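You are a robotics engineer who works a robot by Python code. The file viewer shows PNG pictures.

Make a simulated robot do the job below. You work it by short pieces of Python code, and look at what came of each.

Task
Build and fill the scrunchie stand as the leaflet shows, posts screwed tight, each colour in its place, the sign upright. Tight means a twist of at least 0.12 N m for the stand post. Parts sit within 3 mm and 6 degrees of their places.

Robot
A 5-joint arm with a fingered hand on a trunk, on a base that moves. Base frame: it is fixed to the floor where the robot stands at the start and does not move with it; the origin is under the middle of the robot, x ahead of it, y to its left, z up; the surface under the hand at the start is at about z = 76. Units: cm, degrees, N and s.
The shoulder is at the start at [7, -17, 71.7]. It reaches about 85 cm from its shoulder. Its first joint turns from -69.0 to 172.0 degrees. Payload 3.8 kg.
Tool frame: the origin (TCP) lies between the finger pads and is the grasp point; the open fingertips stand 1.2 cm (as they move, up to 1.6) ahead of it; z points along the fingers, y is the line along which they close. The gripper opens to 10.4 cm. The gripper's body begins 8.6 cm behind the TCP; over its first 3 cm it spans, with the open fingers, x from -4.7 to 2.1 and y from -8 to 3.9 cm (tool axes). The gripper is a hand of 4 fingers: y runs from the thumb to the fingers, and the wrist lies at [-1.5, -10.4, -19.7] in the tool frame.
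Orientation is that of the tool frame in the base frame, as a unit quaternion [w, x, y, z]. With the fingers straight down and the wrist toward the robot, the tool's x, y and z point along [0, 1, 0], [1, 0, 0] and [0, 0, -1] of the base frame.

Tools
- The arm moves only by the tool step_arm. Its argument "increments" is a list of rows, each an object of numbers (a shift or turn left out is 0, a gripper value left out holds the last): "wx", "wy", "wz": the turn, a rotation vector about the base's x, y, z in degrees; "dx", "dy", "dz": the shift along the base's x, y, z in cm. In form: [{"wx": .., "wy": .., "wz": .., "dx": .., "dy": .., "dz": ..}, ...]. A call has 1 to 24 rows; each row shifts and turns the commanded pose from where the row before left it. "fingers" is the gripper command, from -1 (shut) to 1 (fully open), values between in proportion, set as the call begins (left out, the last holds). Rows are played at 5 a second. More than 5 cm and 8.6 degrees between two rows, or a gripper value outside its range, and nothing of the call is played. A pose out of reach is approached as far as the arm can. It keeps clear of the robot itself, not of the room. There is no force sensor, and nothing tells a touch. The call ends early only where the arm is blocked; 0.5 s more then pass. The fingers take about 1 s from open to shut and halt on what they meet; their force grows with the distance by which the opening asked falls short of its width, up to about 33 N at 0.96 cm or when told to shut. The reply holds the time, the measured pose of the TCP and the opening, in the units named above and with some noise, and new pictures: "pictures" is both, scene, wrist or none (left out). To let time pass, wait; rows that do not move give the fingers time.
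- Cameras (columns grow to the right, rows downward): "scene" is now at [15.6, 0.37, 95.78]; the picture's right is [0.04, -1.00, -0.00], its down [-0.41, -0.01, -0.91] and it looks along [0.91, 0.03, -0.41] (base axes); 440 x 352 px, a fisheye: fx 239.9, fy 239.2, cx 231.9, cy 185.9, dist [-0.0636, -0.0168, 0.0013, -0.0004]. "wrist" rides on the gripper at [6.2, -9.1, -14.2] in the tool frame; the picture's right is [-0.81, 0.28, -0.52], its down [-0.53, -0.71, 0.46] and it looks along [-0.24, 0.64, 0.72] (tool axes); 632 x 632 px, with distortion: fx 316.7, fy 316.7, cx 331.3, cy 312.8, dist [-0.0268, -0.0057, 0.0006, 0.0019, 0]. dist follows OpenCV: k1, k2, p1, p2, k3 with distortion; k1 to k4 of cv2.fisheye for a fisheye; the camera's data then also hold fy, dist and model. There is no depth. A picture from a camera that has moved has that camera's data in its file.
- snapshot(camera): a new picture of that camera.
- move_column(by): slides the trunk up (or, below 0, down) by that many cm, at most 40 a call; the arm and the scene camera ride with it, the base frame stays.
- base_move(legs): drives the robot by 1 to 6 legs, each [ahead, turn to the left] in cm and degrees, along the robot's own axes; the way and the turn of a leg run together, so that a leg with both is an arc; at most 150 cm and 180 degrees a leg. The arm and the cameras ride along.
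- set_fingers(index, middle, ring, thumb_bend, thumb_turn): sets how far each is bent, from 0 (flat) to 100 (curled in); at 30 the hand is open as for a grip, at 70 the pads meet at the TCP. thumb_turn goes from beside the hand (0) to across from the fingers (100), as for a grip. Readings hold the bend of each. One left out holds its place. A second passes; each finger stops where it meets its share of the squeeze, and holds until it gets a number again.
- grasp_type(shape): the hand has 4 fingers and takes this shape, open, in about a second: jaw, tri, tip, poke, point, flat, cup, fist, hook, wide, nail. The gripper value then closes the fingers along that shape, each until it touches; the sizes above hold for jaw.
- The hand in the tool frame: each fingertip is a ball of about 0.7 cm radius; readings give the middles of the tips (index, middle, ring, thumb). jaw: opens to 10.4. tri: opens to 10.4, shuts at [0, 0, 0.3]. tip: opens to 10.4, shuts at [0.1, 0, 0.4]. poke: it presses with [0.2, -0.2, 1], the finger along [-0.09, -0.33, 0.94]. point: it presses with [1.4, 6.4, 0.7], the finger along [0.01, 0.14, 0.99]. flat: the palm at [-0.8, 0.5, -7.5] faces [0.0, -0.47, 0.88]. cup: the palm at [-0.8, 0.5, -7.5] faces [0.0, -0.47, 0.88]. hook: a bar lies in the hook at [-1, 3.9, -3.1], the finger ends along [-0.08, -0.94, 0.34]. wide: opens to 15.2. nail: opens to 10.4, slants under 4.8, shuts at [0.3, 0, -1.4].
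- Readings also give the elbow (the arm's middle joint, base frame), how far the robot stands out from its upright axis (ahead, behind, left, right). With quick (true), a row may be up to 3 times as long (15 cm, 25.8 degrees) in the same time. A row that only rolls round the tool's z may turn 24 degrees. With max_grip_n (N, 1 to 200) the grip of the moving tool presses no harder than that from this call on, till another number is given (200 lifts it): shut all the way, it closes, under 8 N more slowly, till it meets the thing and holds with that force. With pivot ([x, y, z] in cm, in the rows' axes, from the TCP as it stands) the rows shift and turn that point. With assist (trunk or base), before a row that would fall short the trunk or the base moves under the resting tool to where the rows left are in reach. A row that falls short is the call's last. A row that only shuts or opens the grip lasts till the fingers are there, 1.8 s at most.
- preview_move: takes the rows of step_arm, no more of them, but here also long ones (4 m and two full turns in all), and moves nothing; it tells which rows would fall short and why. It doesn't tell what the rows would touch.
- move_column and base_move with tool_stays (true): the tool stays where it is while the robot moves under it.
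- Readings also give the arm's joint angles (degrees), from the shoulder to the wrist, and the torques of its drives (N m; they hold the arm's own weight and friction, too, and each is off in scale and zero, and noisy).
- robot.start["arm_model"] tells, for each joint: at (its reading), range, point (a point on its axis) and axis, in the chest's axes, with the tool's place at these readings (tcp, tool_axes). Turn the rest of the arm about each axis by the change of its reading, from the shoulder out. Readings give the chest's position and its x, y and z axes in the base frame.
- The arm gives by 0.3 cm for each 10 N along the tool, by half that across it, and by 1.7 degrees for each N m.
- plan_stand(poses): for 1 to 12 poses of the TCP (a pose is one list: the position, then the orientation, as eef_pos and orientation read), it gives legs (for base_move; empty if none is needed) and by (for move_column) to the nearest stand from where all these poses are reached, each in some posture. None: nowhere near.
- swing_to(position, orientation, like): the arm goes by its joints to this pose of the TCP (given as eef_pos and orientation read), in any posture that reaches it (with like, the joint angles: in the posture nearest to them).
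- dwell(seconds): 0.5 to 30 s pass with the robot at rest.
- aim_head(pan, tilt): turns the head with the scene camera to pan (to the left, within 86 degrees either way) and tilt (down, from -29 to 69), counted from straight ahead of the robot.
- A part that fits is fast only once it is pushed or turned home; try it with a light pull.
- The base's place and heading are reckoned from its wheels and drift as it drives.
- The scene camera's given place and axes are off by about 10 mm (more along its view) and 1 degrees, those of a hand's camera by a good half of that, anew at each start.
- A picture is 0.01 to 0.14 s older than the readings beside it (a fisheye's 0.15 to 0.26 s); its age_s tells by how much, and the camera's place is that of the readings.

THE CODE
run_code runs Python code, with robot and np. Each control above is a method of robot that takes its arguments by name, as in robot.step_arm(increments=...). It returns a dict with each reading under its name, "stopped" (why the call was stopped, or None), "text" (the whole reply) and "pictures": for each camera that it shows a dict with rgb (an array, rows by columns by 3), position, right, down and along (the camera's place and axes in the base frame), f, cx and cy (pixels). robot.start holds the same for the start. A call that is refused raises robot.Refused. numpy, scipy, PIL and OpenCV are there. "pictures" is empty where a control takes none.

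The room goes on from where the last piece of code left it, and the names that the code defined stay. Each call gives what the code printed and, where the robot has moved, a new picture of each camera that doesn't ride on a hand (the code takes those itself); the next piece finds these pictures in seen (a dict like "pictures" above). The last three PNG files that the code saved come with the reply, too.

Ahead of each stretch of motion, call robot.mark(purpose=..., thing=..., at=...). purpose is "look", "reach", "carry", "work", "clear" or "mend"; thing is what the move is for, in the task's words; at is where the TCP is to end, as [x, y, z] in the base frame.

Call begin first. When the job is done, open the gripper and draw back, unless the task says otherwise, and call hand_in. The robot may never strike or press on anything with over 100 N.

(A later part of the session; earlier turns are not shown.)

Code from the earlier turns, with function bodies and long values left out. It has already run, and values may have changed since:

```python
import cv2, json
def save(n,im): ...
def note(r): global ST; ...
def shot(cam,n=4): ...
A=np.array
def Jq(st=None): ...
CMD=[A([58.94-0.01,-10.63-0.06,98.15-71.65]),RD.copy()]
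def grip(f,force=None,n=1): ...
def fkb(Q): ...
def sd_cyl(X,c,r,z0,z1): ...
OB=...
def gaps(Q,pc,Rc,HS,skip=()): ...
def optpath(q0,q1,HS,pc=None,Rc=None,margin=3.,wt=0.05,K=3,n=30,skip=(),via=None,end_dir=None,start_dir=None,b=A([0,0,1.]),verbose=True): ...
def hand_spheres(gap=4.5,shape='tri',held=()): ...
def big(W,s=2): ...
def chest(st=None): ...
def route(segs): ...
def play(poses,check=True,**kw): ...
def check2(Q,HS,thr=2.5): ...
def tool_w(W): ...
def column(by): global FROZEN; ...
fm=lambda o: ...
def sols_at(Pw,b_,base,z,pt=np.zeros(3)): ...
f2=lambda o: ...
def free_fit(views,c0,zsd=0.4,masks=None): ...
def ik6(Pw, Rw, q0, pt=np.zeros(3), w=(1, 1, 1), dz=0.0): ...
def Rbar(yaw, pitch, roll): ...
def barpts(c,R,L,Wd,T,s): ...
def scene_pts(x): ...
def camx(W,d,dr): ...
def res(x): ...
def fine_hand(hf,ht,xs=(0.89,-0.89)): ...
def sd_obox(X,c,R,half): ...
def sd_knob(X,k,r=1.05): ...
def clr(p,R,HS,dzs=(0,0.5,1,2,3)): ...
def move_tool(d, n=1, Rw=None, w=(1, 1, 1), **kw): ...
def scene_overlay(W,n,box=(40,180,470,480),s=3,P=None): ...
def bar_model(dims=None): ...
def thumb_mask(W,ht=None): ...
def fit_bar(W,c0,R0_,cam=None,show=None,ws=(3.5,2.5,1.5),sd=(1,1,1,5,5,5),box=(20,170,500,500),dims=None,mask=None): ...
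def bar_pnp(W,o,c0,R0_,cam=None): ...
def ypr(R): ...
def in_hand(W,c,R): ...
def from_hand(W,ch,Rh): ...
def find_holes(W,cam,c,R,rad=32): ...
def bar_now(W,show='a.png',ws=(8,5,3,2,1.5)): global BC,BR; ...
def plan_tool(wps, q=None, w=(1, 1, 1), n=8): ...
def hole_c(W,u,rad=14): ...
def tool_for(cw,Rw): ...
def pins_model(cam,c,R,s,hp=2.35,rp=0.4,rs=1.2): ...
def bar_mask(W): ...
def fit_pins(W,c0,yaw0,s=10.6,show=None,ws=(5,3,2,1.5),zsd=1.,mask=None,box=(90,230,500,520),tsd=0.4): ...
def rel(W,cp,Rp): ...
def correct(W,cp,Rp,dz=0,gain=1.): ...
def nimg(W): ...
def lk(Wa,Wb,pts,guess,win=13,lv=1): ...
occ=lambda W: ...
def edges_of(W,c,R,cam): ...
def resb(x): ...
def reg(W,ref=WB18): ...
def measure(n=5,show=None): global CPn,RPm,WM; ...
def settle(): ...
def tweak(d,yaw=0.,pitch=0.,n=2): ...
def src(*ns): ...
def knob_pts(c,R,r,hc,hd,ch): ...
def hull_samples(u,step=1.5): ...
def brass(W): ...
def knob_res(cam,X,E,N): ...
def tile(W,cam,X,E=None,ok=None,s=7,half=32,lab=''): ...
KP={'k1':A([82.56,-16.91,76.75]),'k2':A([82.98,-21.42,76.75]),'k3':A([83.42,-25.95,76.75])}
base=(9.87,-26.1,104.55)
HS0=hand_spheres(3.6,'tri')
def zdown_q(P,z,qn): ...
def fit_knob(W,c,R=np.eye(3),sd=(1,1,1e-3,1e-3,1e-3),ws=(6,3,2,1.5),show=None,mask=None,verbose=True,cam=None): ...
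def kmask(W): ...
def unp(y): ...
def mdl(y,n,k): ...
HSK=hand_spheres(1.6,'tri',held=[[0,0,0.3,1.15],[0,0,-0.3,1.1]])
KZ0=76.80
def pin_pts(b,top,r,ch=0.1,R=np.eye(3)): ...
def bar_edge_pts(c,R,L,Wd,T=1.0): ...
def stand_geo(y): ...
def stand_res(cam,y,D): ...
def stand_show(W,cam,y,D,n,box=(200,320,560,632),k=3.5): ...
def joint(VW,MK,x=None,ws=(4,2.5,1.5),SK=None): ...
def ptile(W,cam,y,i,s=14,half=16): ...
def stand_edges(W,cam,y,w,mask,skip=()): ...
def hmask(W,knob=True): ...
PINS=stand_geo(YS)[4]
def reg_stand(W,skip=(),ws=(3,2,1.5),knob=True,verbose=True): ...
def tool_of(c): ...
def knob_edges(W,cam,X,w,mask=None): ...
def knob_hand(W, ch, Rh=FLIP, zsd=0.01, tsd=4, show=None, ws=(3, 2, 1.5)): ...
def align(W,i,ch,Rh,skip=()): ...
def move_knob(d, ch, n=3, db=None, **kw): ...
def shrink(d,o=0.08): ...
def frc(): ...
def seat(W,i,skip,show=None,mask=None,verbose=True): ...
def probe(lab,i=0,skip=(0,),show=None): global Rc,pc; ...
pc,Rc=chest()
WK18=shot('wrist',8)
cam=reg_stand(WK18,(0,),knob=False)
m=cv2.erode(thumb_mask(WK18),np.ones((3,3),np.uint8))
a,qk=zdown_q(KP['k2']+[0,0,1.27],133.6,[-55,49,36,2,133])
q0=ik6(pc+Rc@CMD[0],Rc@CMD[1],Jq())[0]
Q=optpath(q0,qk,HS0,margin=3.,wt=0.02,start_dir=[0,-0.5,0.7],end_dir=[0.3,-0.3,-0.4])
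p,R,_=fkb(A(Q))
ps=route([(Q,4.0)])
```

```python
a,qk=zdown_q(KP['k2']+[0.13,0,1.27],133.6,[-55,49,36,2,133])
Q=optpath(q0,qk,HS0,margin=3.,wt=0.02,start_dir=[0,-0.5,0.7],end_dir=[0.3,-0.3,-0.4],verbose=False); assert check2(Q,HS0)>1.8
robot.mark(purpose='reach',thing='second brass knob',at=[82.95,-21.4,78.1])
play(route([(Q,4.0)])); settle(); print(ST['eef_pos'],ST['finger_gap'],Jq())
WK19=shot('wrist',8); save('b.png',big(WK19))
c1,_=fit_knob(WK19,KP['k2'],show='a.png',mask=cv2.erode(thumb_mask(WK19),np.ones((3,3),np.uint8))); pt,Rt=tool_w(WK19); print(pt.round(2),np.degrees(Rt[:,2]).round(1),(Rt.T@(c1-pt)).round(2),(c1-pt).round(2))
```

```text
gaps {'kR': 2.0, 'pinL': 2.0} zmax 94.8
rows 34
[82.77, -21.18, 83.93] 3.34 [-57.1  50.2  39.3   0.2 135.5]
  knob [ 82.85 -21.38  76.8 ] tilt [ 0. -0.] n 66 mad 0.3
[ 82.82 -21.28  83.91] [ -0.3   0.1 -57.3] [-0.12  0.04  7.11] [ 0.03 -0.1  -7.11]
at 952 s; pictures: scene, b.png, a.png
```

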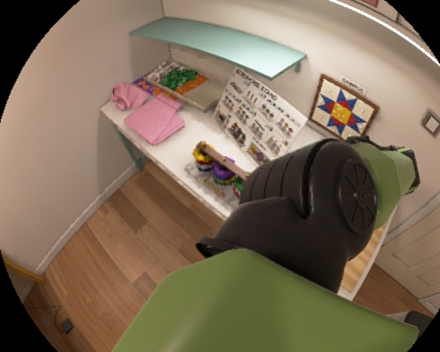

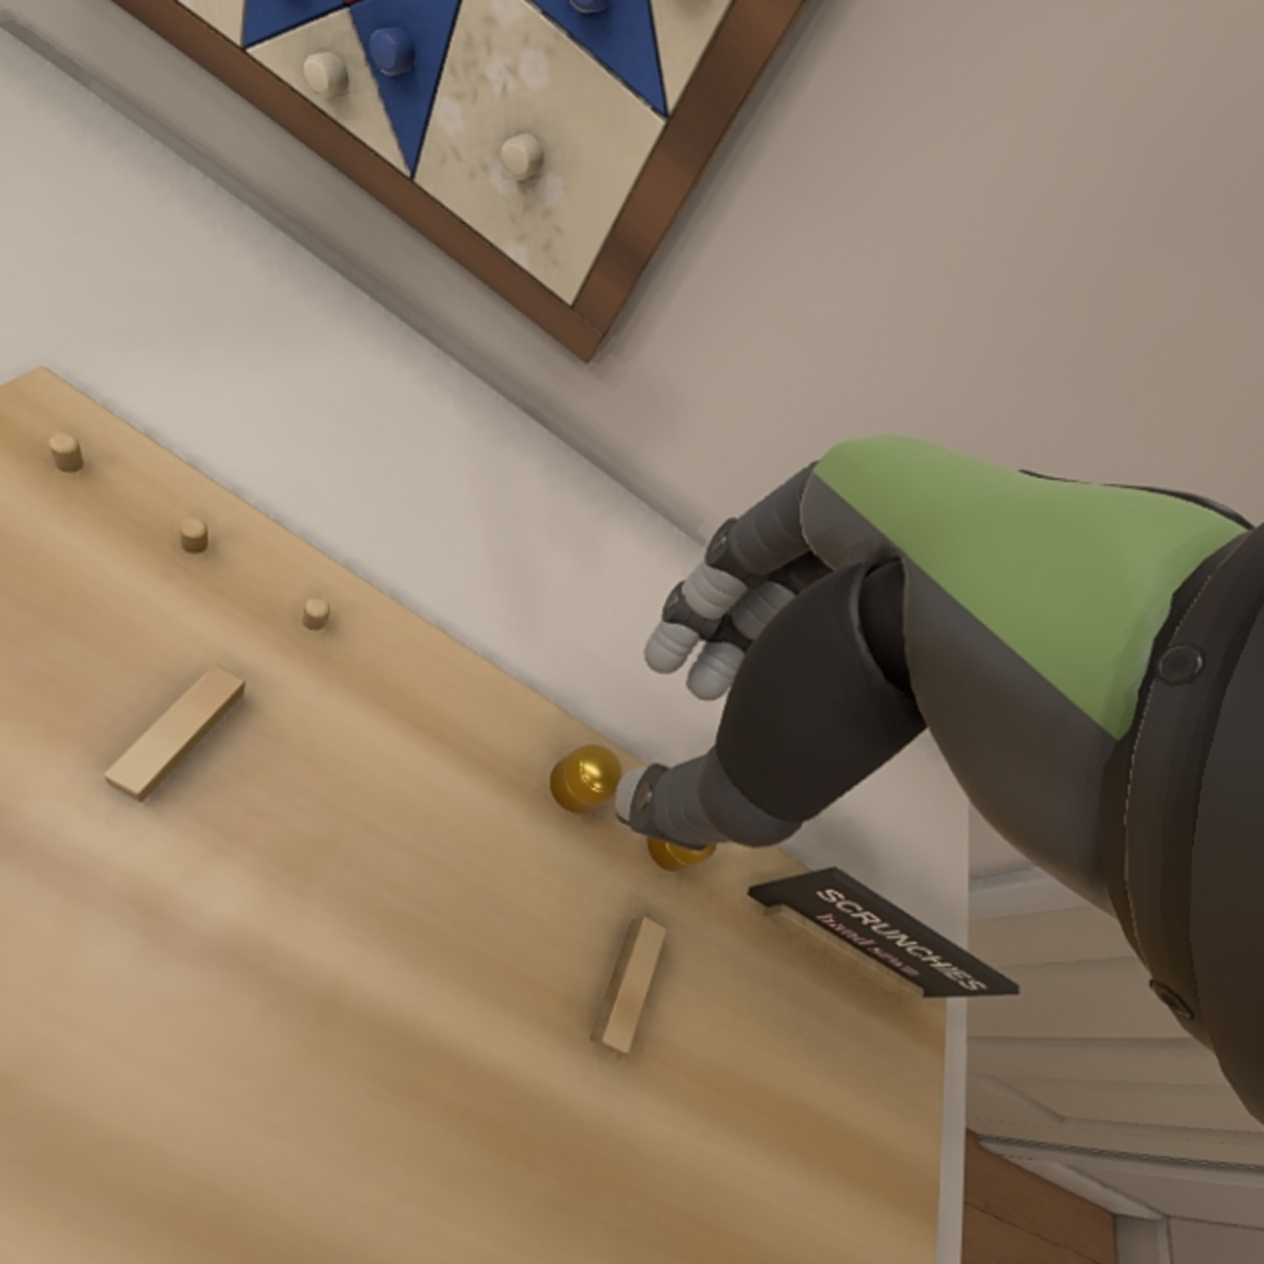

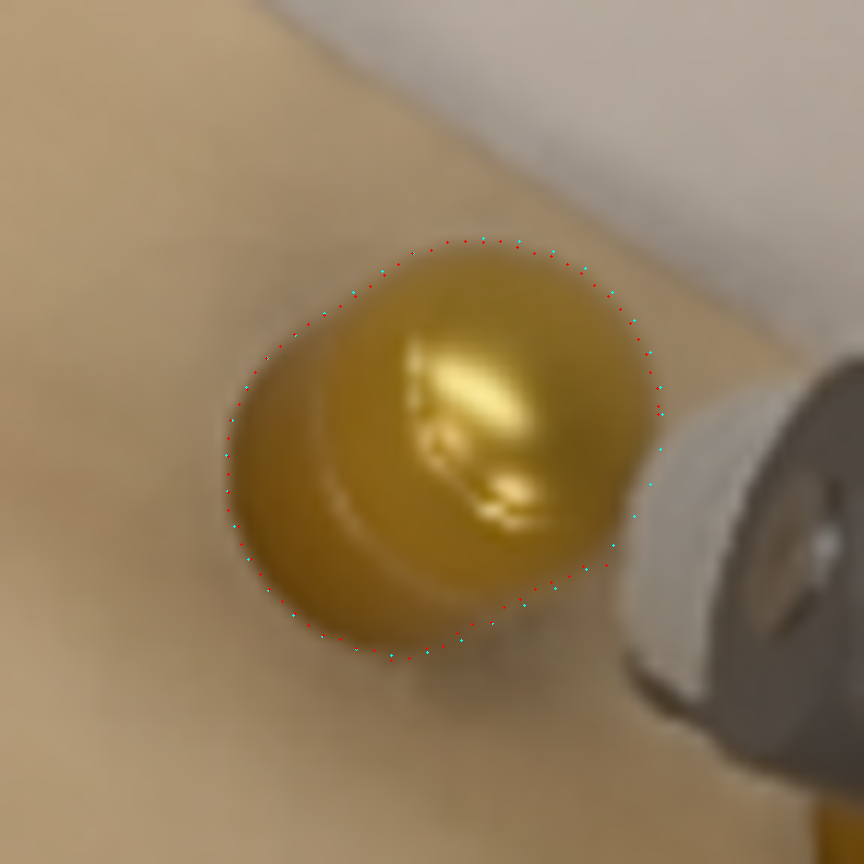

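```python
p,R,_=fkb(A(Q)); print(np.c_[(pc+p@Rc.T),A(Q)][::7].round(1)); g,_,_=gaps(A(Q),pc,Rc,HS0); print({k:round(float(v.min()),1) for k,v in g.items() if v.min()<6})
column(-(7.11-1.27)); pc,Rc=chest(); print(ST['eef_pos'],frc())
WK20=shot('wrist',8); cK,_=fit_knob(WK20,c1,show='a.png',mask=cv2.erode(thumb_mask(WK20),np.ones((3,3),np.uint8))); print(in_hand(WK20,cK,np.eye(3))[0].round(2),tool_w(WK20)[0].round(2))
```

```text
[[ 4.460e+01  3.160e+01  9.480e+01  9.600e+00  3.510e+01  8.850e+01
  -8.760e+01  7.410e+01]
 [ 5.130e+01  2.280e+01  9.350e+01 -8.000e+00  4.430e+01  9.800e+01
  -8.330e+01  5.190e+01]
 [ 5.430e+01  1.750e+01  9.180e+01 -2.300e+01  5.090e+01  1.026e+02
  -7.330e+01  4.610e+01]
 [ 5.480e+01  1.340e+01  8.880e+01 -3.570e+01  5.530e+01  1.030e+02
  -5.910e+01  5.300e+01]
 [ 5.430e+01  9.000e+00  8.530e+01 -4.580e+01  5.770e+01  1.000e+02
  -4.260e+01  6.880e+01]
 [ 5.410e+01  4.400e+00  8.290e+01 -5.360e+01  5.860e+01  9.420e+01
  -2.560e+01  9.000e+01]
 [ 5.530e+01  1.000e-01  8.190e+01 -5.890e+01  5.830e+01  8.630e+01
  -9.700e+00  1.127e+02]
 [ 5.850e+01 -3.500e+00  8.190e+01 -6.190e+01  5.720e+01  7.690e+01
   3.300e+00  1.334e+02]
 [ 6.330e+01 -6.700e+00  8.230e+01 -6.260e+01  5.550e+01  6.680e+01
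   1.190e+01  1.488e+02]
 [ 6.870e+01 -9.800e+00  8.280e+01 -6.170e+01  5.360e+01  5.680e+01
   1.640e+01  1.586e+02]
 [ 7.380e+01 -1.300e+01  8.320e+01 -5.970e+01  5.170e+01  4.760e+01
   1.750e+01  1.631e+02]
 [ 7.790e+01 -1.620e+01  8.360e+01 -5.740e+01  5.010e+01  4.020e+01
   1.590e+01  1.627e+02]
 [ 8.080e+01 -1.900e+01  8.400e+01 -5.550e+01  4.900e+01  3.530e+01
   1.230e+01  1.579e+02]
 [ 8.260e+01 -2.080e+01  8.410e+01 -5.470e+01  4.880e+01  3.390e+01
   7.400e+00  1.491e+02]
 [ 8.310e+01 -2.140e+01  8.420e+01 -5.560e+01  4.960e+01  3.660e+01
   1.900e+00  1.366e+02]]
{'leaf': 5.1, 'table': 3.2, 'marble': 3.3, 'pL': 3.3, 'pM': 3.2, 'pR': 3.7, 'board': 2.9, 'kR': 2.0, 'kM': 5.0, 'rest': 3.3, 'nk2': 2.8, 'nk3': 4.6, 'bar': 2.6, 'pinL': 2.0, 'pinM': 3.0, 'pinR': 3.4}
[82.92, -21.26, 78.07] [-0.7 -1.3 -2.5]
  knob [ 82.89 -21.47  76.8 ] tilt [-0.  0.] n 42 mad 0.13
[-0.1   0.04  1.38] [ 82.83 -21.38  78.18]
at 954 s; pictures: scene, a.png
```

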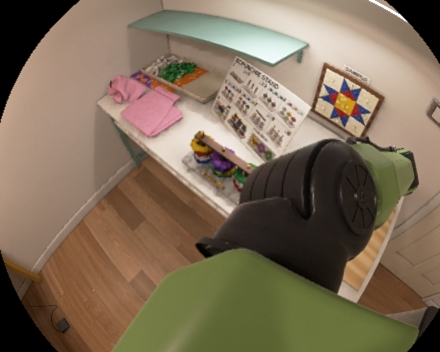

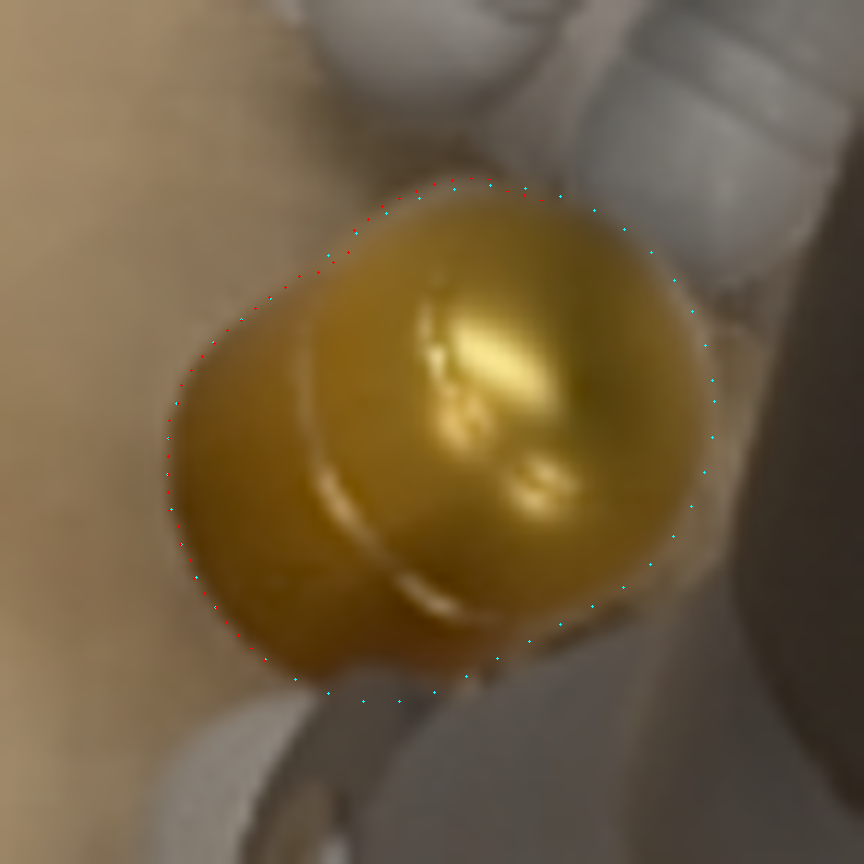

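```python
np.set_printoptions(suppress=True,linewidth=150)
grip(-0.73); print(ST['finger_gap'],ST['fingertips']); WK21=shot('wrist',8); print(tool_w(WK21)[0].round(2))
robot.mark(purpose='carry',thing='second brass knob to the middle pin',at=[45.45,21.1,90.8])
column(140.6-pc[2]); zl=pc[2]; pc,Rc=chest(); WK22=shot('wrist',8); print(ST['fingertips'],(tool_w(WK22)[0][2]-(pc[2]-zl)).round(2))
zt=np.mean([tool_w(WK19)[0][2]-5.84,tool_w(WK20)[0][2],tool_w(WK21)[0][2],tool_w(WK22)[0][2]-(pc[2]-zl)])-KZ0; print(zt)
KH,RH=knob_hand(WK22,A([-0.14,-0.03,zt]),show='a.png')
del OB['nk2']
def carry_plan(qg,HS,start_dir,end_dir,vias=(None,)):
    q0=ik6(pc+Rc@CMD[0],Rc@CMD[1],Jq())[0]; best=None
    for via in vias:
        for wt in (0.02,0.03):
            Q=optpath(q0,qg,HS,margin=3.,wt=wt,start_dir=start_dir,end_dir=end_dir,via=via,verbose=False); g=check2(Q,HS); ps=route([(Q,4.0)]); print('   rows',len(ps))
            if g>1.5 and (best is None or len(ps)<len(best[1])): best=(Q,ps)
    p,R,_=fkb(A(best[0])); print((pc+p@Rc.T)[::11].round(1)); return best
S=sols_at(PINS[1]+[0,0,1.43+1.6],A([0,0,1.]),base,pc[2],pt=KH); print([(round(a),q.round(0)) for a,q,s_ in S]); qM=min(S,key=lambda s:abs(s[0]))[1]
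Q,ps=carry_plan(qM,HSK,[-0.5,0.5,0.2],[-0.1,0.5,-0.5])
```

```text
1.66 [[0.89, 1.25, 0.32], [-0.81, 1.52, 0.34], [-2.5, -0.69, -6.06], [-0.01, -1.45, 0.23]]
[ 82.85 -21.38  78.13]
[[0.9, 1.25, 0.47], [-0.91, 1.48, 0.4], [-2.51, -0.53, -6.4], [-0.01, -1.62, 0.33]] 78.15
1.3335032537138432
  in hand [-0.235  0.028  1.334] top leans [ 1.8 -0.3]
[(7, array([  -3.,   37.,  101., -103.,   98.]))]
  gaps {'pM': 1.6, 'pinM': 1.5} zmax 94.8
   rows 19
  gaps {'pM': 1.6, 'pinM': 1.5} zmax 94.9
   rows 19
Traceback (most recent call last):
  File "code356", line 16, in <module>
    Q,ps=carry_plan(qM,HSK,[-0.5,0.5,0.2],[-0.1,0.5,-0.5])
         ~~~~~~~~~~^^^^^^^^^^^^^^^^^^^^^^^^^^^^^^^^^^^^^^^
  File "code356", line 14, in carry_plan
    p,R,_=fkb(A(best[0])); print((pc+p@Rc.T)[::11].round(1)); return best
                ~~~~^^^
TypeError: 'NoneType' object is not subscriptable
at 956 s; pictures: scene, a.png
```

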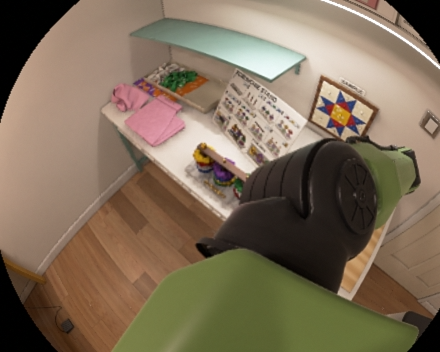

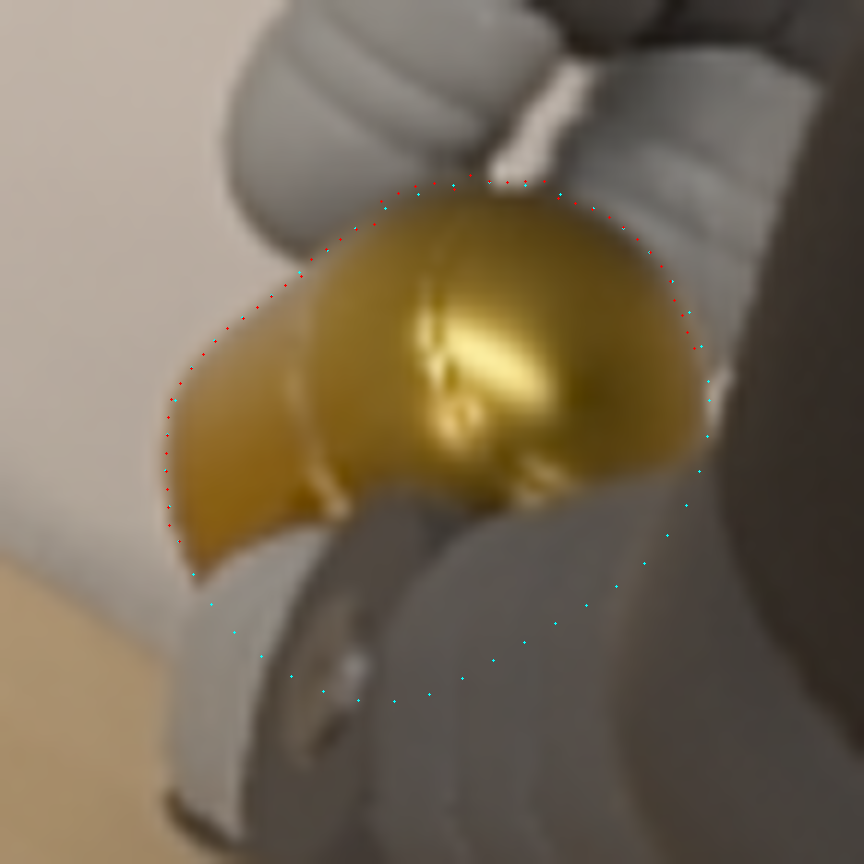

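```python
def carry_plan(qg,HS,start_dir,end_dir,vias=(None,),gmin=1.3):
    q0=ik6(pc+Rc@CMD[0],Rc@CMD[1],Jq())[0]; best=None
    for via in vias:
        for wt in (0.02,0.03):
            Q=optpath(q0,qg,HS,margin=3.,wt=wt,start_dir=start_dir,end_dir=end_dir,via=via,verbose=False); g=check2(Q,HS); ps=route([(Q,4.0)]); print('   rows',len(ps))
            if g>gmin and (best is None or len(ps)<len(best[1])): best=(Q,ps)
    p,R,_=fkb(A(best[0])); print((pc+p@Rc.T)[::11].round(1)); return best
Q,ps=carry_plan(qM,HSK,[-0.5,0.5,0.2],[-0.1,0.5,-0.5]); assert len(ps)<24
play(ps); settle(); print(ST['eef_pos'],ST['fingertips'],Jq())
WK23=shot('wrist',8); save('b.png',big(WK23)); k2,r2=knob_hand(WK23,KH,RH,show='a.png'); d,ax=align(WK23,1,(KH+k2)/2,RH,skip=(0,))
```

```text
gaps {'pM': 1.6, 'pinM': 1.5} zmax 94.8
   rows 19
  gaps {'pM': 1.6, 'pinM': 1.5} zmax 94.9
   rows 19
[[ 83.1 -21.4  85.1]
 [ 80.5 -18.3  84.7]
 [ 76.5 -13.9  83.9]
 [ 71.5  -8.6  84.2]
 [ 65.9  -2.9  86.1]
 [ 60.2   2.8  88.8]
 [ 54.7   8.4  91.4]
 [ 50.1  13.7  93.7]
 [ 46.8  18.3  94.8]
 [ 45.4  21.3  93.9]]
[45.21, 21.29, 93.76] [[0.9, 1.25, 0.47], [-0.91, 1.48, 0.4], [-2.5, -0.71, -6.12], [-0.01, -1.62, 0.33]] [  -3.1   36.4  101.3 -103.3   98.3]
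  in hand [-0.23  -0.048  1.334] top leans [1.1 1. ]
  reg [ 0.04 -0.11  0.03 -0.08 -0.04  0.16] [('b0', 58, 0.05), ('b1', 24, -0.02), ('b2', 9, -0.2), ('b3', 9, -0.01), ('p1', 10, 0.06), ('p2', 36, 0.03)]
  pin-knob [ 0.172 -0.008] foot above pin top 1.47 above bar 2.9 lean [-0.3  1.6] tcp [45.26 21.25 93.77]
at 961 s; pictures: scene, b.png, a.png
```

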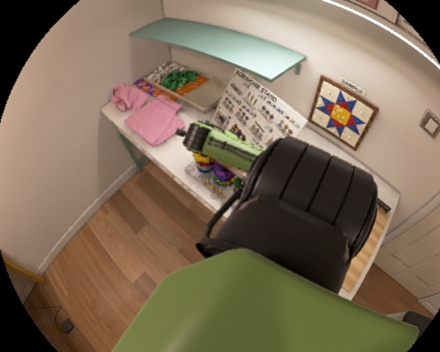

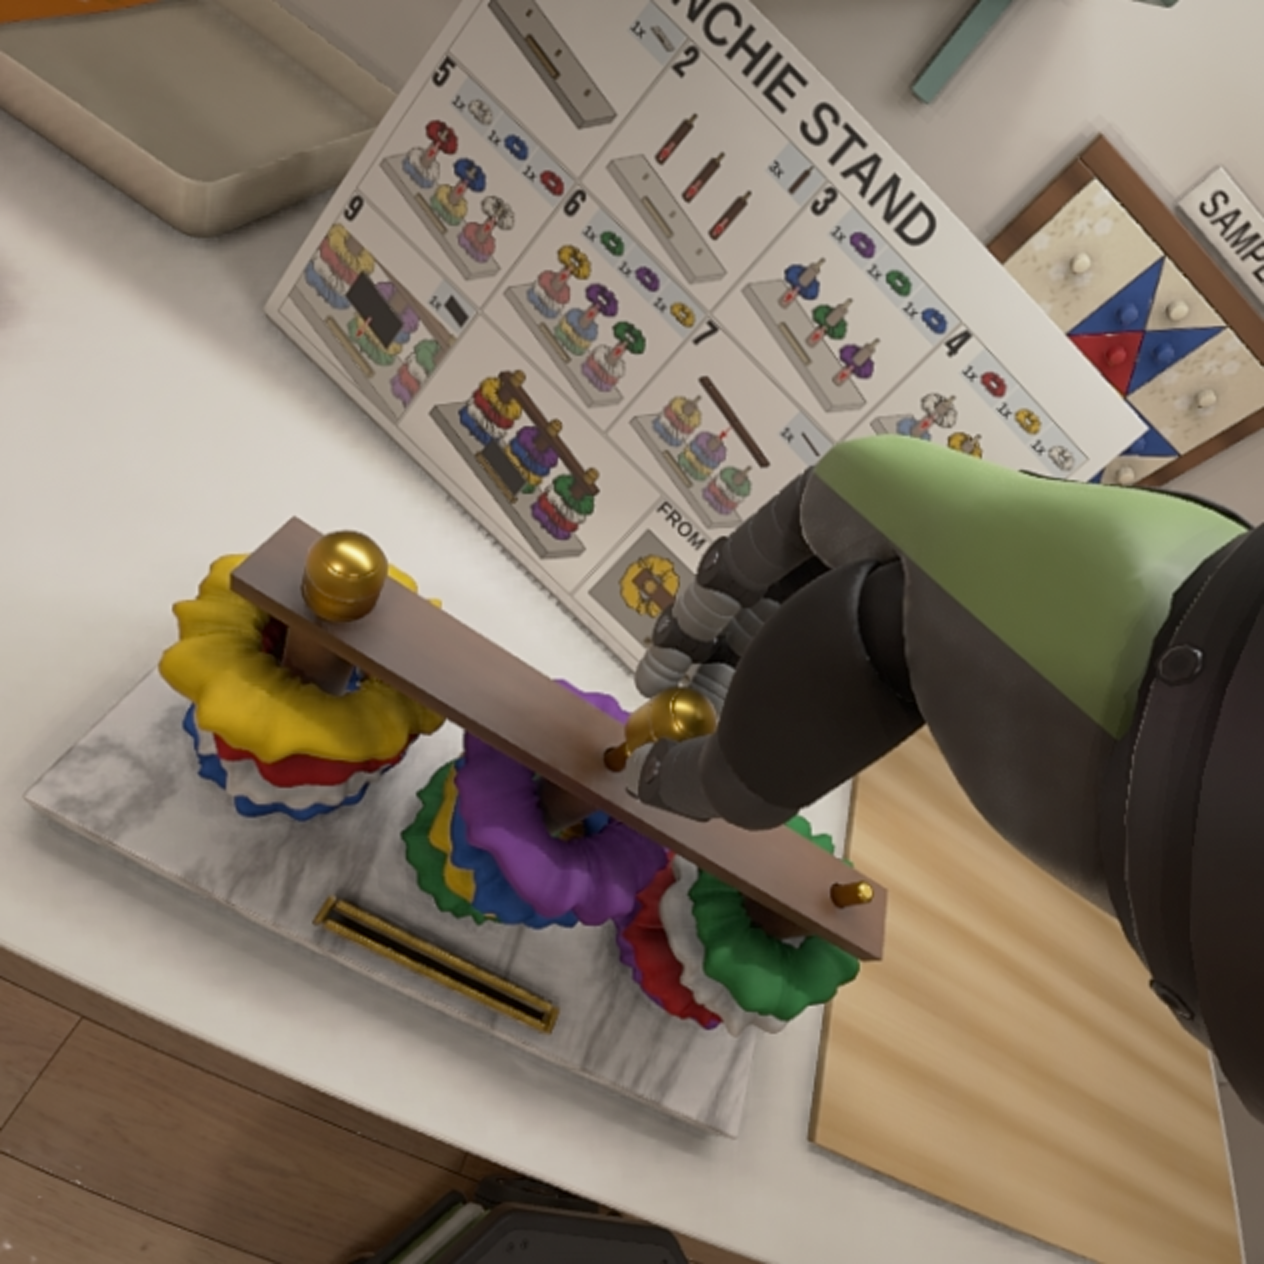

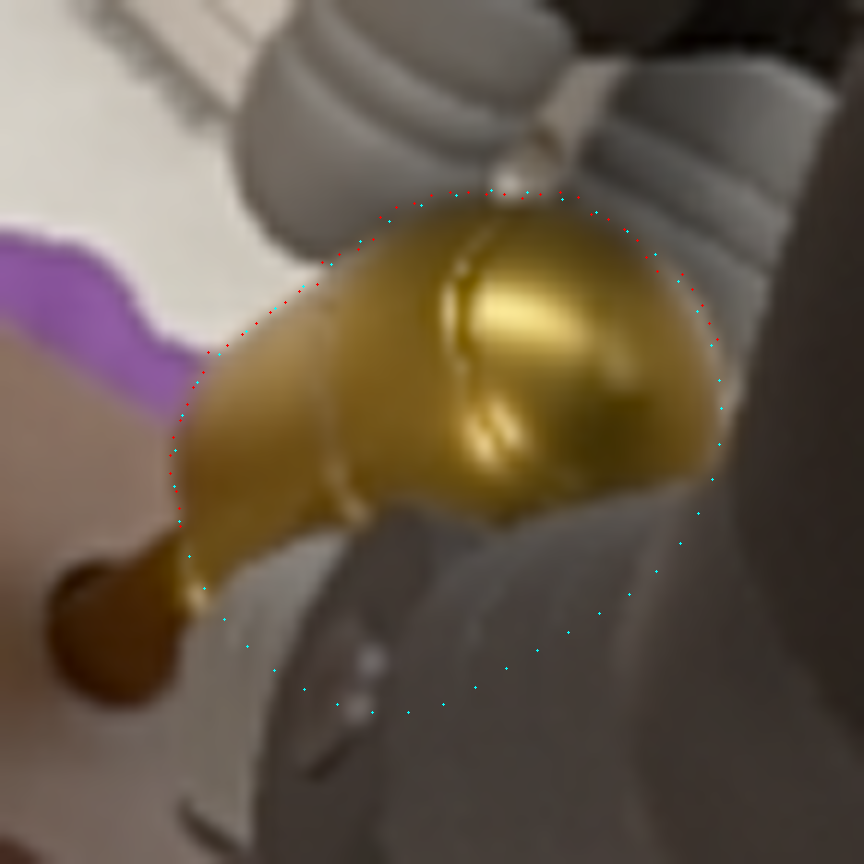

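```python
KH=0.4*KH+0.6*k2; d,ax=align(WK23,1,KH,RH,skip=(0,))
move_knob(shrink(d),KH,n=2); settle()
WK24=shot('wrist',8); k2,r2=knob_hand(WK24,KH,RH); d,ax=align(WK24,1,KH,RH,skip=(0,))
```

```text
reg [ 0.04 -0.11  0.03 -0.08 -0.04  0.16] [('b0', 58, 0.05), ('b1', 24, -0.02), ('b2', 9, -0.2), ('b3', 9, -0.01), ('p1', 10, 0.06), ('p2', 36, 0.03)]
  pin-knob [ 0.179 -0.008] foot above pin top 1.47 above bar 2.9 lean [-0.3  1.6] tcp [45.26 21.25 93.77]
  q [  -3.   36.  100. -104.   99.] tool lean [0. 0.]
  in hand [-0.257 -0.038  1.334] top leans [ 1.9 -0.3]
  reg [ 0.06  0.03  0.05 -0.03 -0.04  0.04] [('b0', 58, 0.05), ('b1', 24, 0.0), ('b2', 9, -0.19), ('b3', 9, -0.02), ('p1', 12, -0.02), ('p2', 36, -0.1)]
  pin-knob [-0.017 -0.01 ] foot above pin top 1.46 above bar 2.89 lean [-0.3  1.6] tcp [45.46 21.25 93.77]
at 962 s; pictures: scene
```

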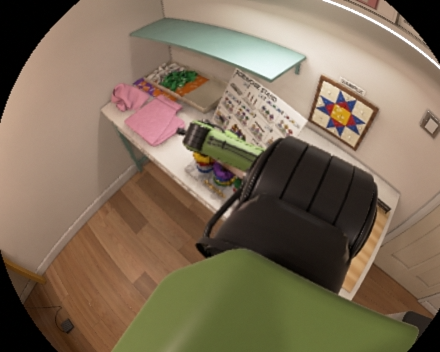

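```python
ZF=93.77-pc[2]; F0=frc()
robot.mark(purpose='work',thing='press the second brass knob onto the middle pin',at=[45.46,21.25,90.85])
column(-2.0); WK25=probe('entry',1,(0,1)); give=tool_of(reg_stand(WK25,(0,1),verbose=False))[0][2]-ZF-pc[2]; k2,_=knob_hand(WK25,KH,RH)
if give<0.15 and frc()[2]-F0[2]<5 and np.linalg.norm(k2-KH)<0.15:
    column(-1.45); WK26=probe('press',1,(0,1),show='a.png')
```

```text
entry F [0.3 0.9 0.5] tcp z 91.81 raw 91.91 give 0.04  knob foot above bar 0.93 off axis [-0.    0.03]
  in hand [-0.234 -0.055  1.333] top leans [0.6 1.3]
press F [ 0.2 -0.4  7.4] tcp z 90.74 raw 90.73 give 0.42  knob foot above bar 0.03 off axis [0.   0.02]
at 964 s; pictures: scene, a.png
```

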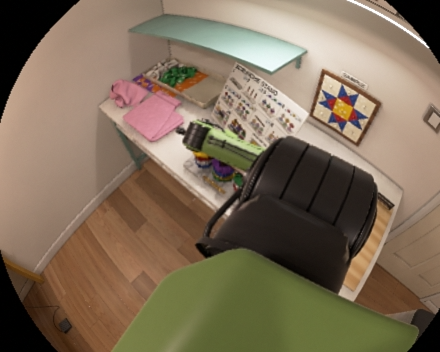

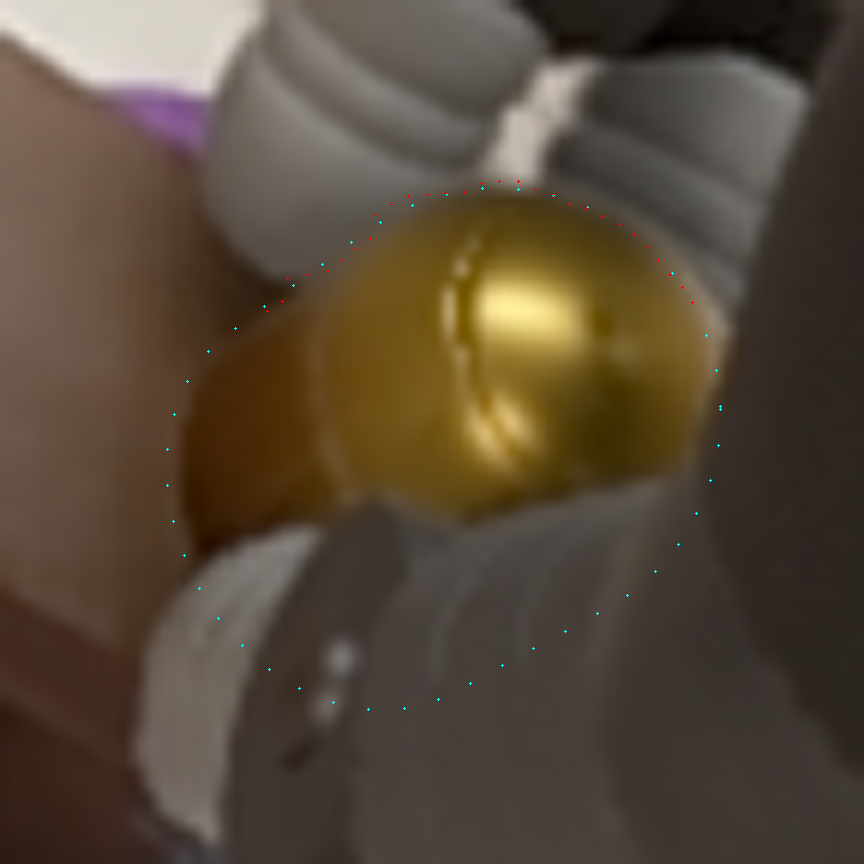

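```python
robot.mark(purpose='clear',thing='second brass knob',at=[45.46,21.25,94.6])
column(0.42); grip(-0.39); print(ST['finger_gap']); column(3.9); pc,Rc=chest(); print(pc); WK27=shot('wrist',8); save('b.png',big(WK27))
cam=reg_stand(WK27,(0,1),knob=False); m=cv2.erode(thumb_mask(WK27),np.ones((3,3),np.uint8))
for i in (0,1): fit_knob(WK27,PINS[i],sd=(1,1,.01,3,3),mask=m,cam=cam); print(PINS[i].round(2))
OB['pinM']=lambda X:sd_cyl(X,PINS[1][:2],1.1,89.5,92.1)
a,qk=zdown_q(KP['k3']+[0.17,0,1.27],133.0,[-57,48,34,3,138]); print(a,qk)
Q,ps=carry_plan(qk,HS0,[0.1,-0.5,0.5],[0.3,-0.3,-0.2])
```

```text
3.23
[  9.87 -26.1  141.47]
  reg [ 0.09 -0.07  0.02  0.02 -0.04  0.05] [('b0', 56, 0.05), ('b1', 23, -0.02), ('b2', 9, -0.18), ('b3', 9, -0.11), ('p2', 35, 0.06)]
  knob [44.41 31.49 89.53] tilt [0.4 1.6] n 87 mad 0.17
[44.43 31.54 89.53]
  knob [45.53 20.96 89.54] tilt [ 1.  -0.2] n 29 mad 0.12
[45.44 21.01 89.54]
3.257210406075359 [-56.5560969   47.60582319  32.63189971   4.33960801 137.41478873]
  gaps {'pinM': 2.0} zmax 95.8
   rows 20
  gaps {'pinM': 2.0} zmax 95.8
   rows 20
[[ 45.5  21.2  94.8]
 [ 47.2  18.   95.8]
 [ 50.8  13.1  94.6]
 [ 55.8   7.4  92.2]
 [ 61.7   1.1  89.5]
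 [ 68.1  -5.7  86.9]
 [ 74.3 -12.8  85.3]
 [ 79.4 -19.4  85.4]
 [ 82.5 -24.2  86.3]
 [ 83.6 -25.9  86.5]]
at 967 s; pictures: scene, b.png
```

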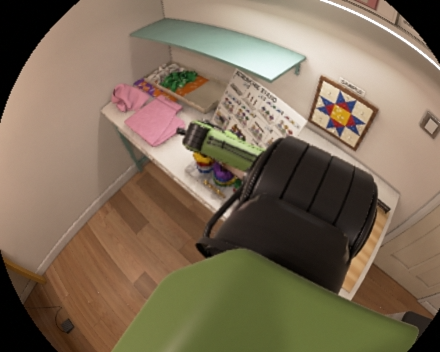

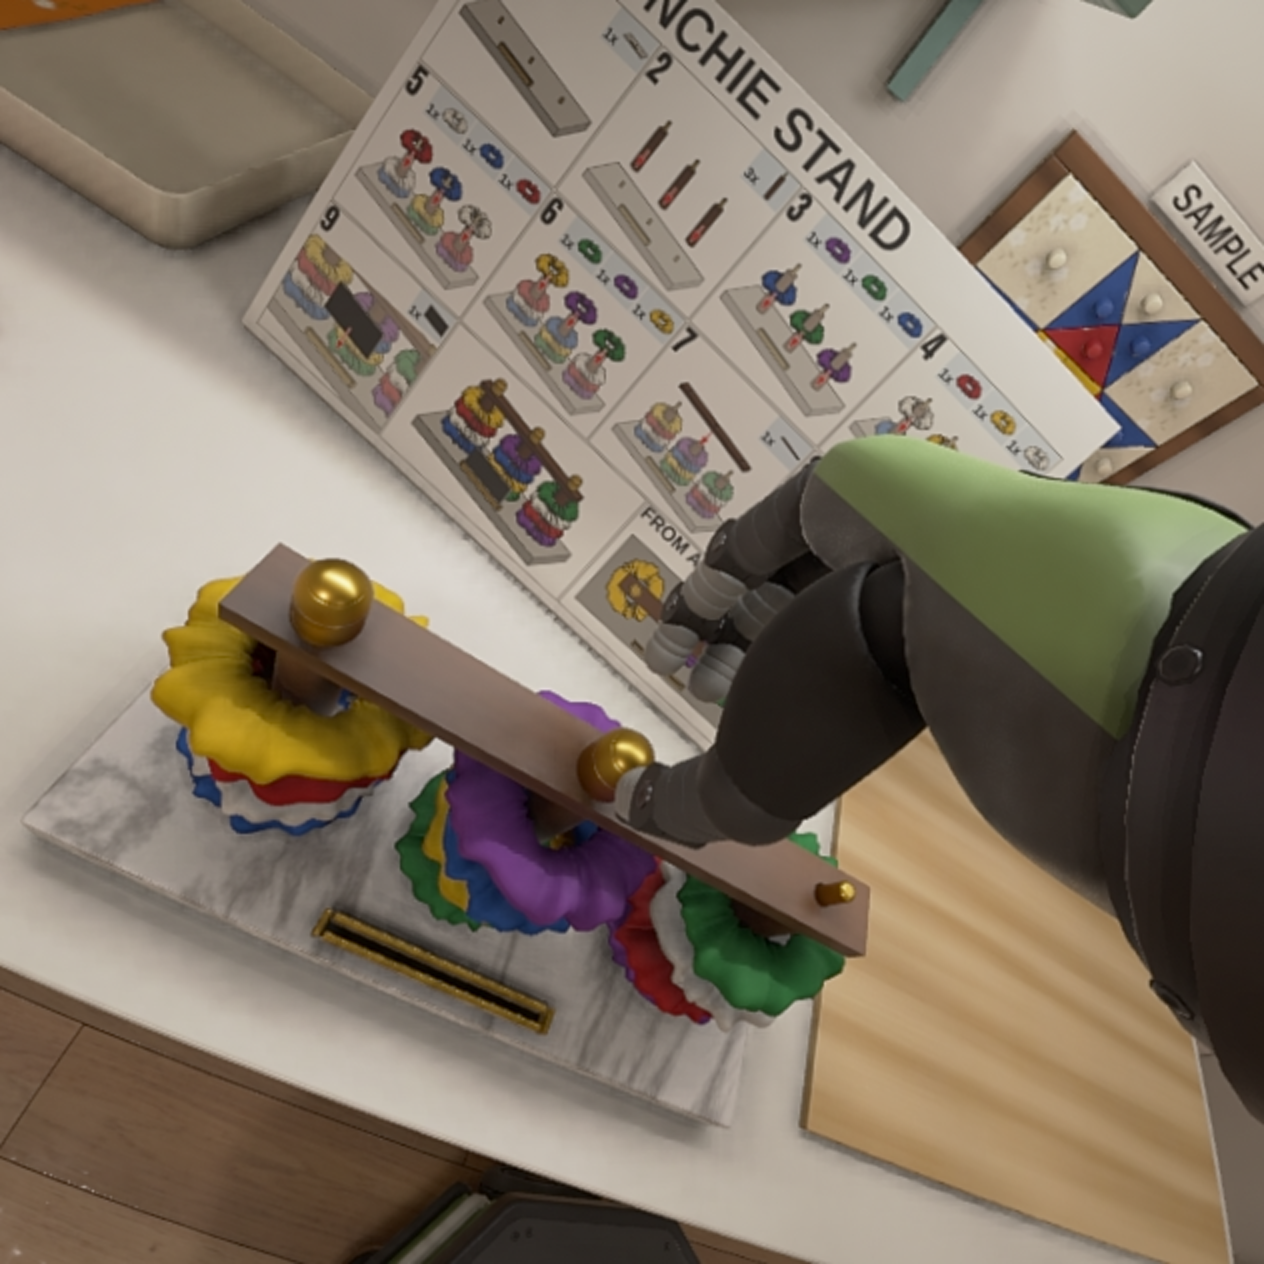

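```python
robot.mark(purpose='reach',thing='third brass knob',at=[83.4,-25.9,78.1])
play(ps,fingers=-0.46); settle(); print(ST['eef_pos'],ST['finger_gap'],ST['fingertips'],Jq())
WK28=shot('wrist',8); save('b.png',big(WK28))
c1,_=fit_knob(WK28,KP['k3'],show='a.png',mask=cv2.erode(thumb_mask(WK28),np.ones((3,3),np.uint8))); pt,Rt=tool_w(WK28); print(pt.round(2),np.degrees(Rt[:,2]).round(1),(Rt.T@(c1-pt)).round(2),(c1-pt).round(2))
Qd=[ik6(pc+Rc@CMD[0],Rc@CMD[1],Jq())[0]]; g,_,_=gaps(A(Qd),pc-[0,0,pt[2]-78.1],Rc,hand_spheres(2.8,'tri')); print({k:round(float(v.min()),1) for k,v in g.items() if v.min()<4})
```

```text
[83.51, -25.8, 86.62] 2.86 [[0.95, 2.08, 0.38], [-0.84, 2.14, 0.31], [-2.54, -0.71, -5.5], [0.03, -2.16, 0.43]] [-57.7  47.9  34.4   3.3 138.2]
  knob [ 83.31 -25.86  76.8 ] tilt [-0. -0.] n 69 mad 0.17
[ 83.5  -25.86  86.52] [ -0.1  -0.1 -57.3] [ 0.03 -0.17  9.72] [-0.19  0.   -9.72]
{'table': 0.6, 'sign': 1.6, 'board': 0.3, 'rest': 0.5, 'nk3': 0.0}
at 973 s; pictures: scene, b.png, a.png
```

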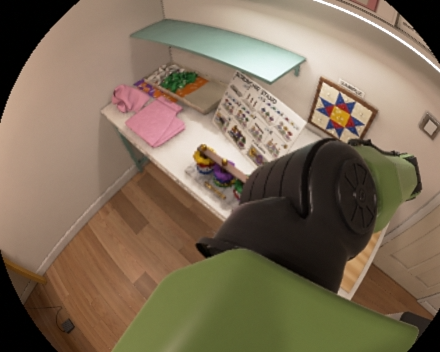

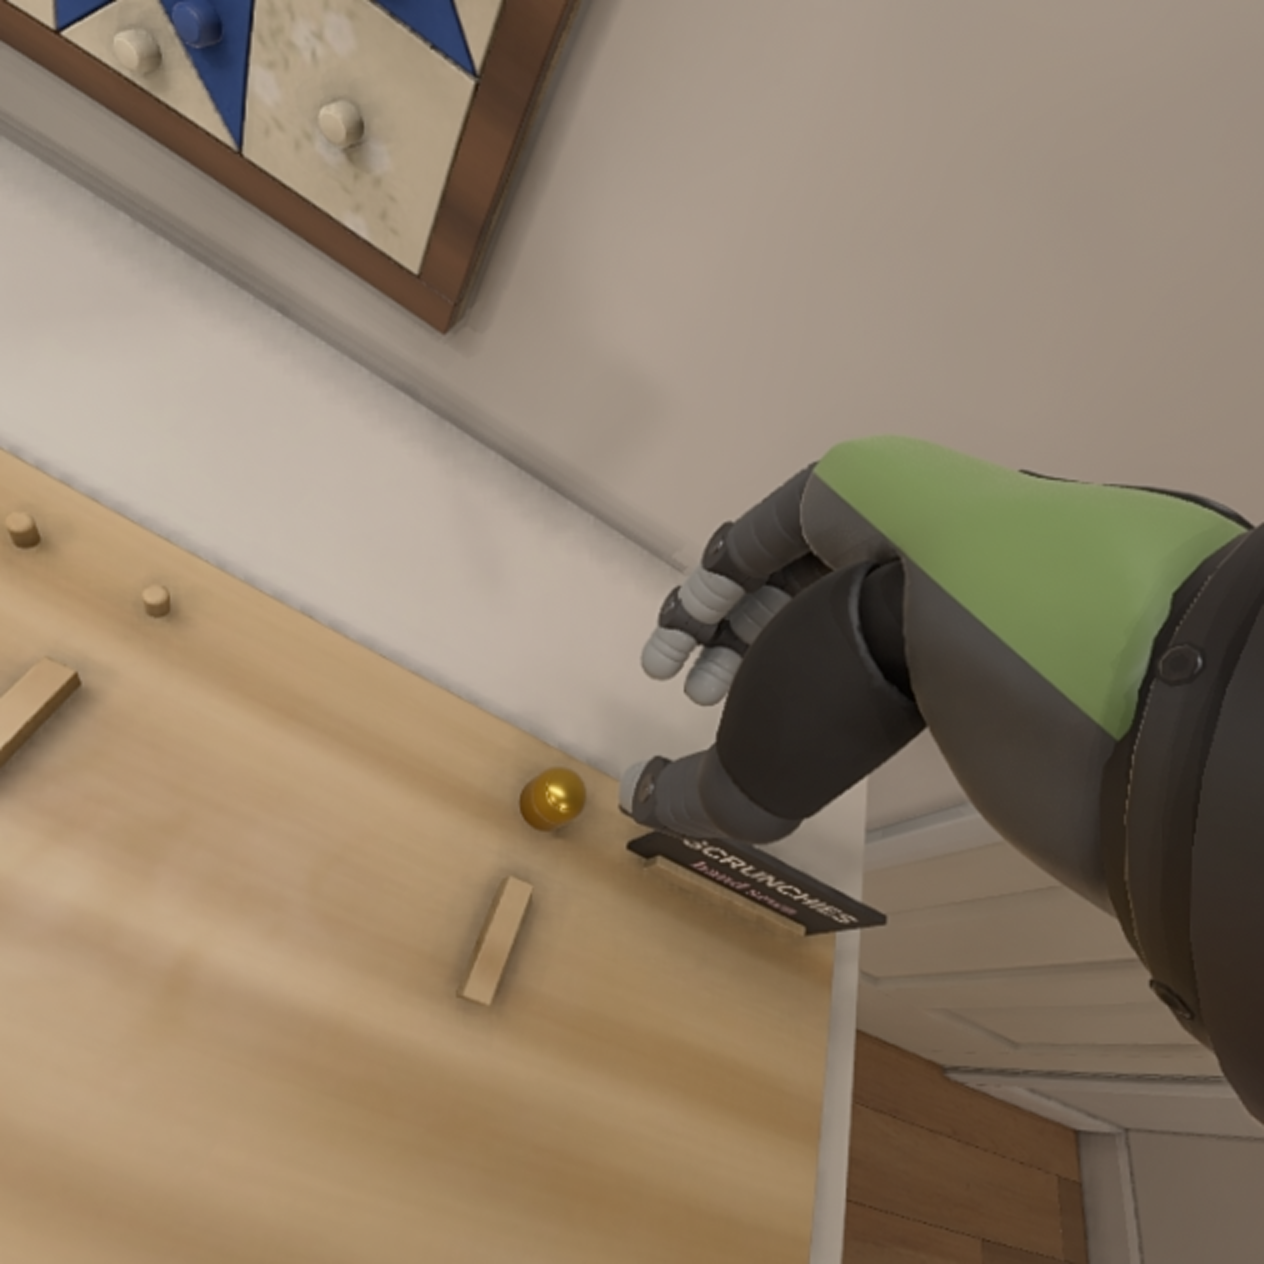

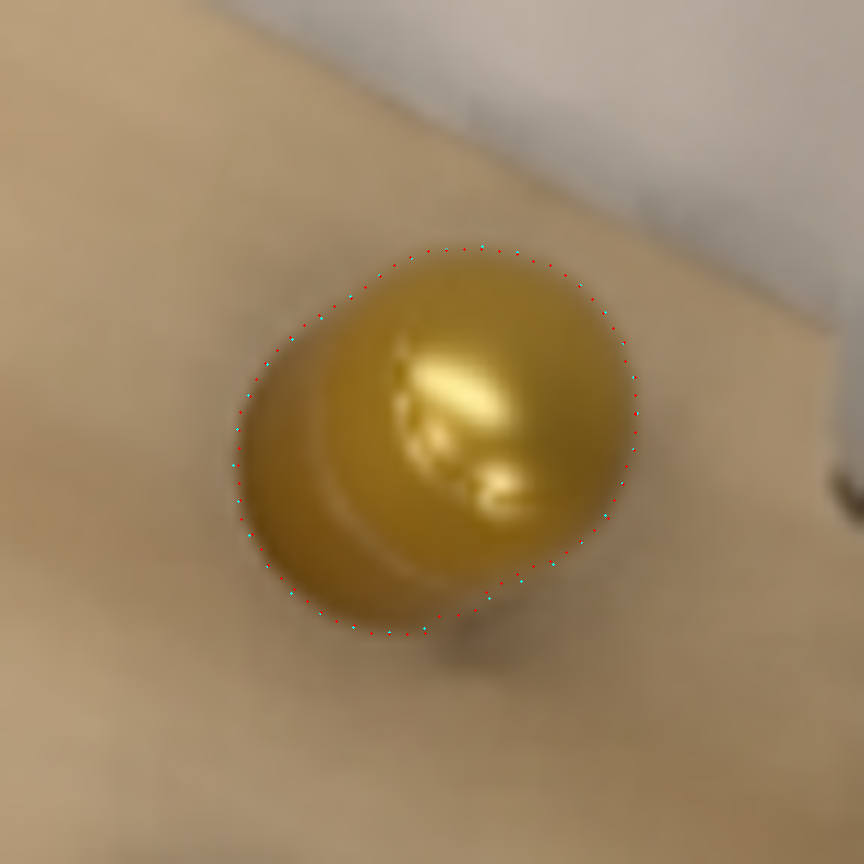

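```python
column(-(9.74-1.30)); pc,Rc=chest(); print(ST['eef_pos'],frc())
WK29=shot('wrist',8); save('b.png',big(WK29)); cK,_=fit_knob(WK29,c1,mask=kmask(WK29)); k_=in_hand(WK29,cK,np.eye(3))[0]; print(k_.round(2),tool_w(WK29)[0].round(2))
assert np.abs(k_-[-0.1,0,1.3]).max()<0.35
grip(-0.73); print(ST['finger_gap'],ST['fingertips']); WK30=shot('wrist',8); print(tool_w(WK30)[0].round(2))
robot.mark(purpose='carry',thing='third brass knob to the right pin',at=[46.5,10.5,90.8])
zl=pc[2]; column(142.0-pc[2]); pc,Rc=chest(); WK31=shot('wrist',8); print(ST['fingertips'],(tool_w(WK31)[0][2]-(pc[2]-zl)).round(2))
zt=np.mean([tool_w(WK28)[0][2]-8.44,tool_w(WK29)[0][2],tool_w(WK30)[0][2],tool_w(WK31)[0][2]-(pc[2]-zl)])-KZ0; print(zt)
KH,RH=knob_hand(WK31,A([-0.14,-0.03,zt]),show='a.png')
del OB['nk3']
S=sols_at(PINS[2]+[0,0,1.43+1.6],A([0,0,1.]),base,pc[2],pt=KH); print([(round(a),q.round(0)) for a,q,s_ in S]); qR=min(S,key=lambda s:abs(s[0]))[1]
Q,ps=carry_plan(qR,HSK,[-0.5,0.5,0.2],[-0.3,0.4,-0.5])
```

```text
[83.3, -25.76, 77.99] [-0.4 -2.3 -3.9]
  knob [ 83.49 -25.96  76.8 ] tilt [ 0. -0.] n 54 mad 0.16
[-0.05 -0.07  1.37] [ 83.56 -25.91  78.17]
1.6 [[0.93, 1.41, 0.36], [-0.93, 1.45, 0.32], [-2.52, -0.78, -6.09], [0.06, -1.36, 0.16]]
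[ 83.56 -25.91  78.14]
[[0.92, 1.37, 0.29], [-0.86, 1.39, 0.27], [-2.46, -0.37, -6.59], [-0.02, -1.48, 0.19]] 77.96
1.288333582634266
  in hand [-0.076  0.179  1.288] top leans [0.1 1.2]
[(54, array([-50.,  65., 120., -60., 105.]))]
  gaps {'pR': 1.5, 'pinR': 1.4} zmax 94.3
   rows 18
  gaps {'pR': 1.5, 'pinR': 1.4} zmax 94.3
   rows 18
[[ 83.6 -25.9  87.1]
 [ 81.6 -23.4  86.7]
 [ 78.6 -19.3  85.2]
 [ 74.4 -13.8  84.2]
 [ 69.   -7.6  84.8]
 [ 63.1  -1.7  87. ]
 [ 57.1   3.3  90. ]
 [ 51.8   6.8  92.7]
 [ 48.    9.   94.2]
 [ 46.3  10.3  93.9]]
at 977 s; pictures: scene, b.png, a.png
```

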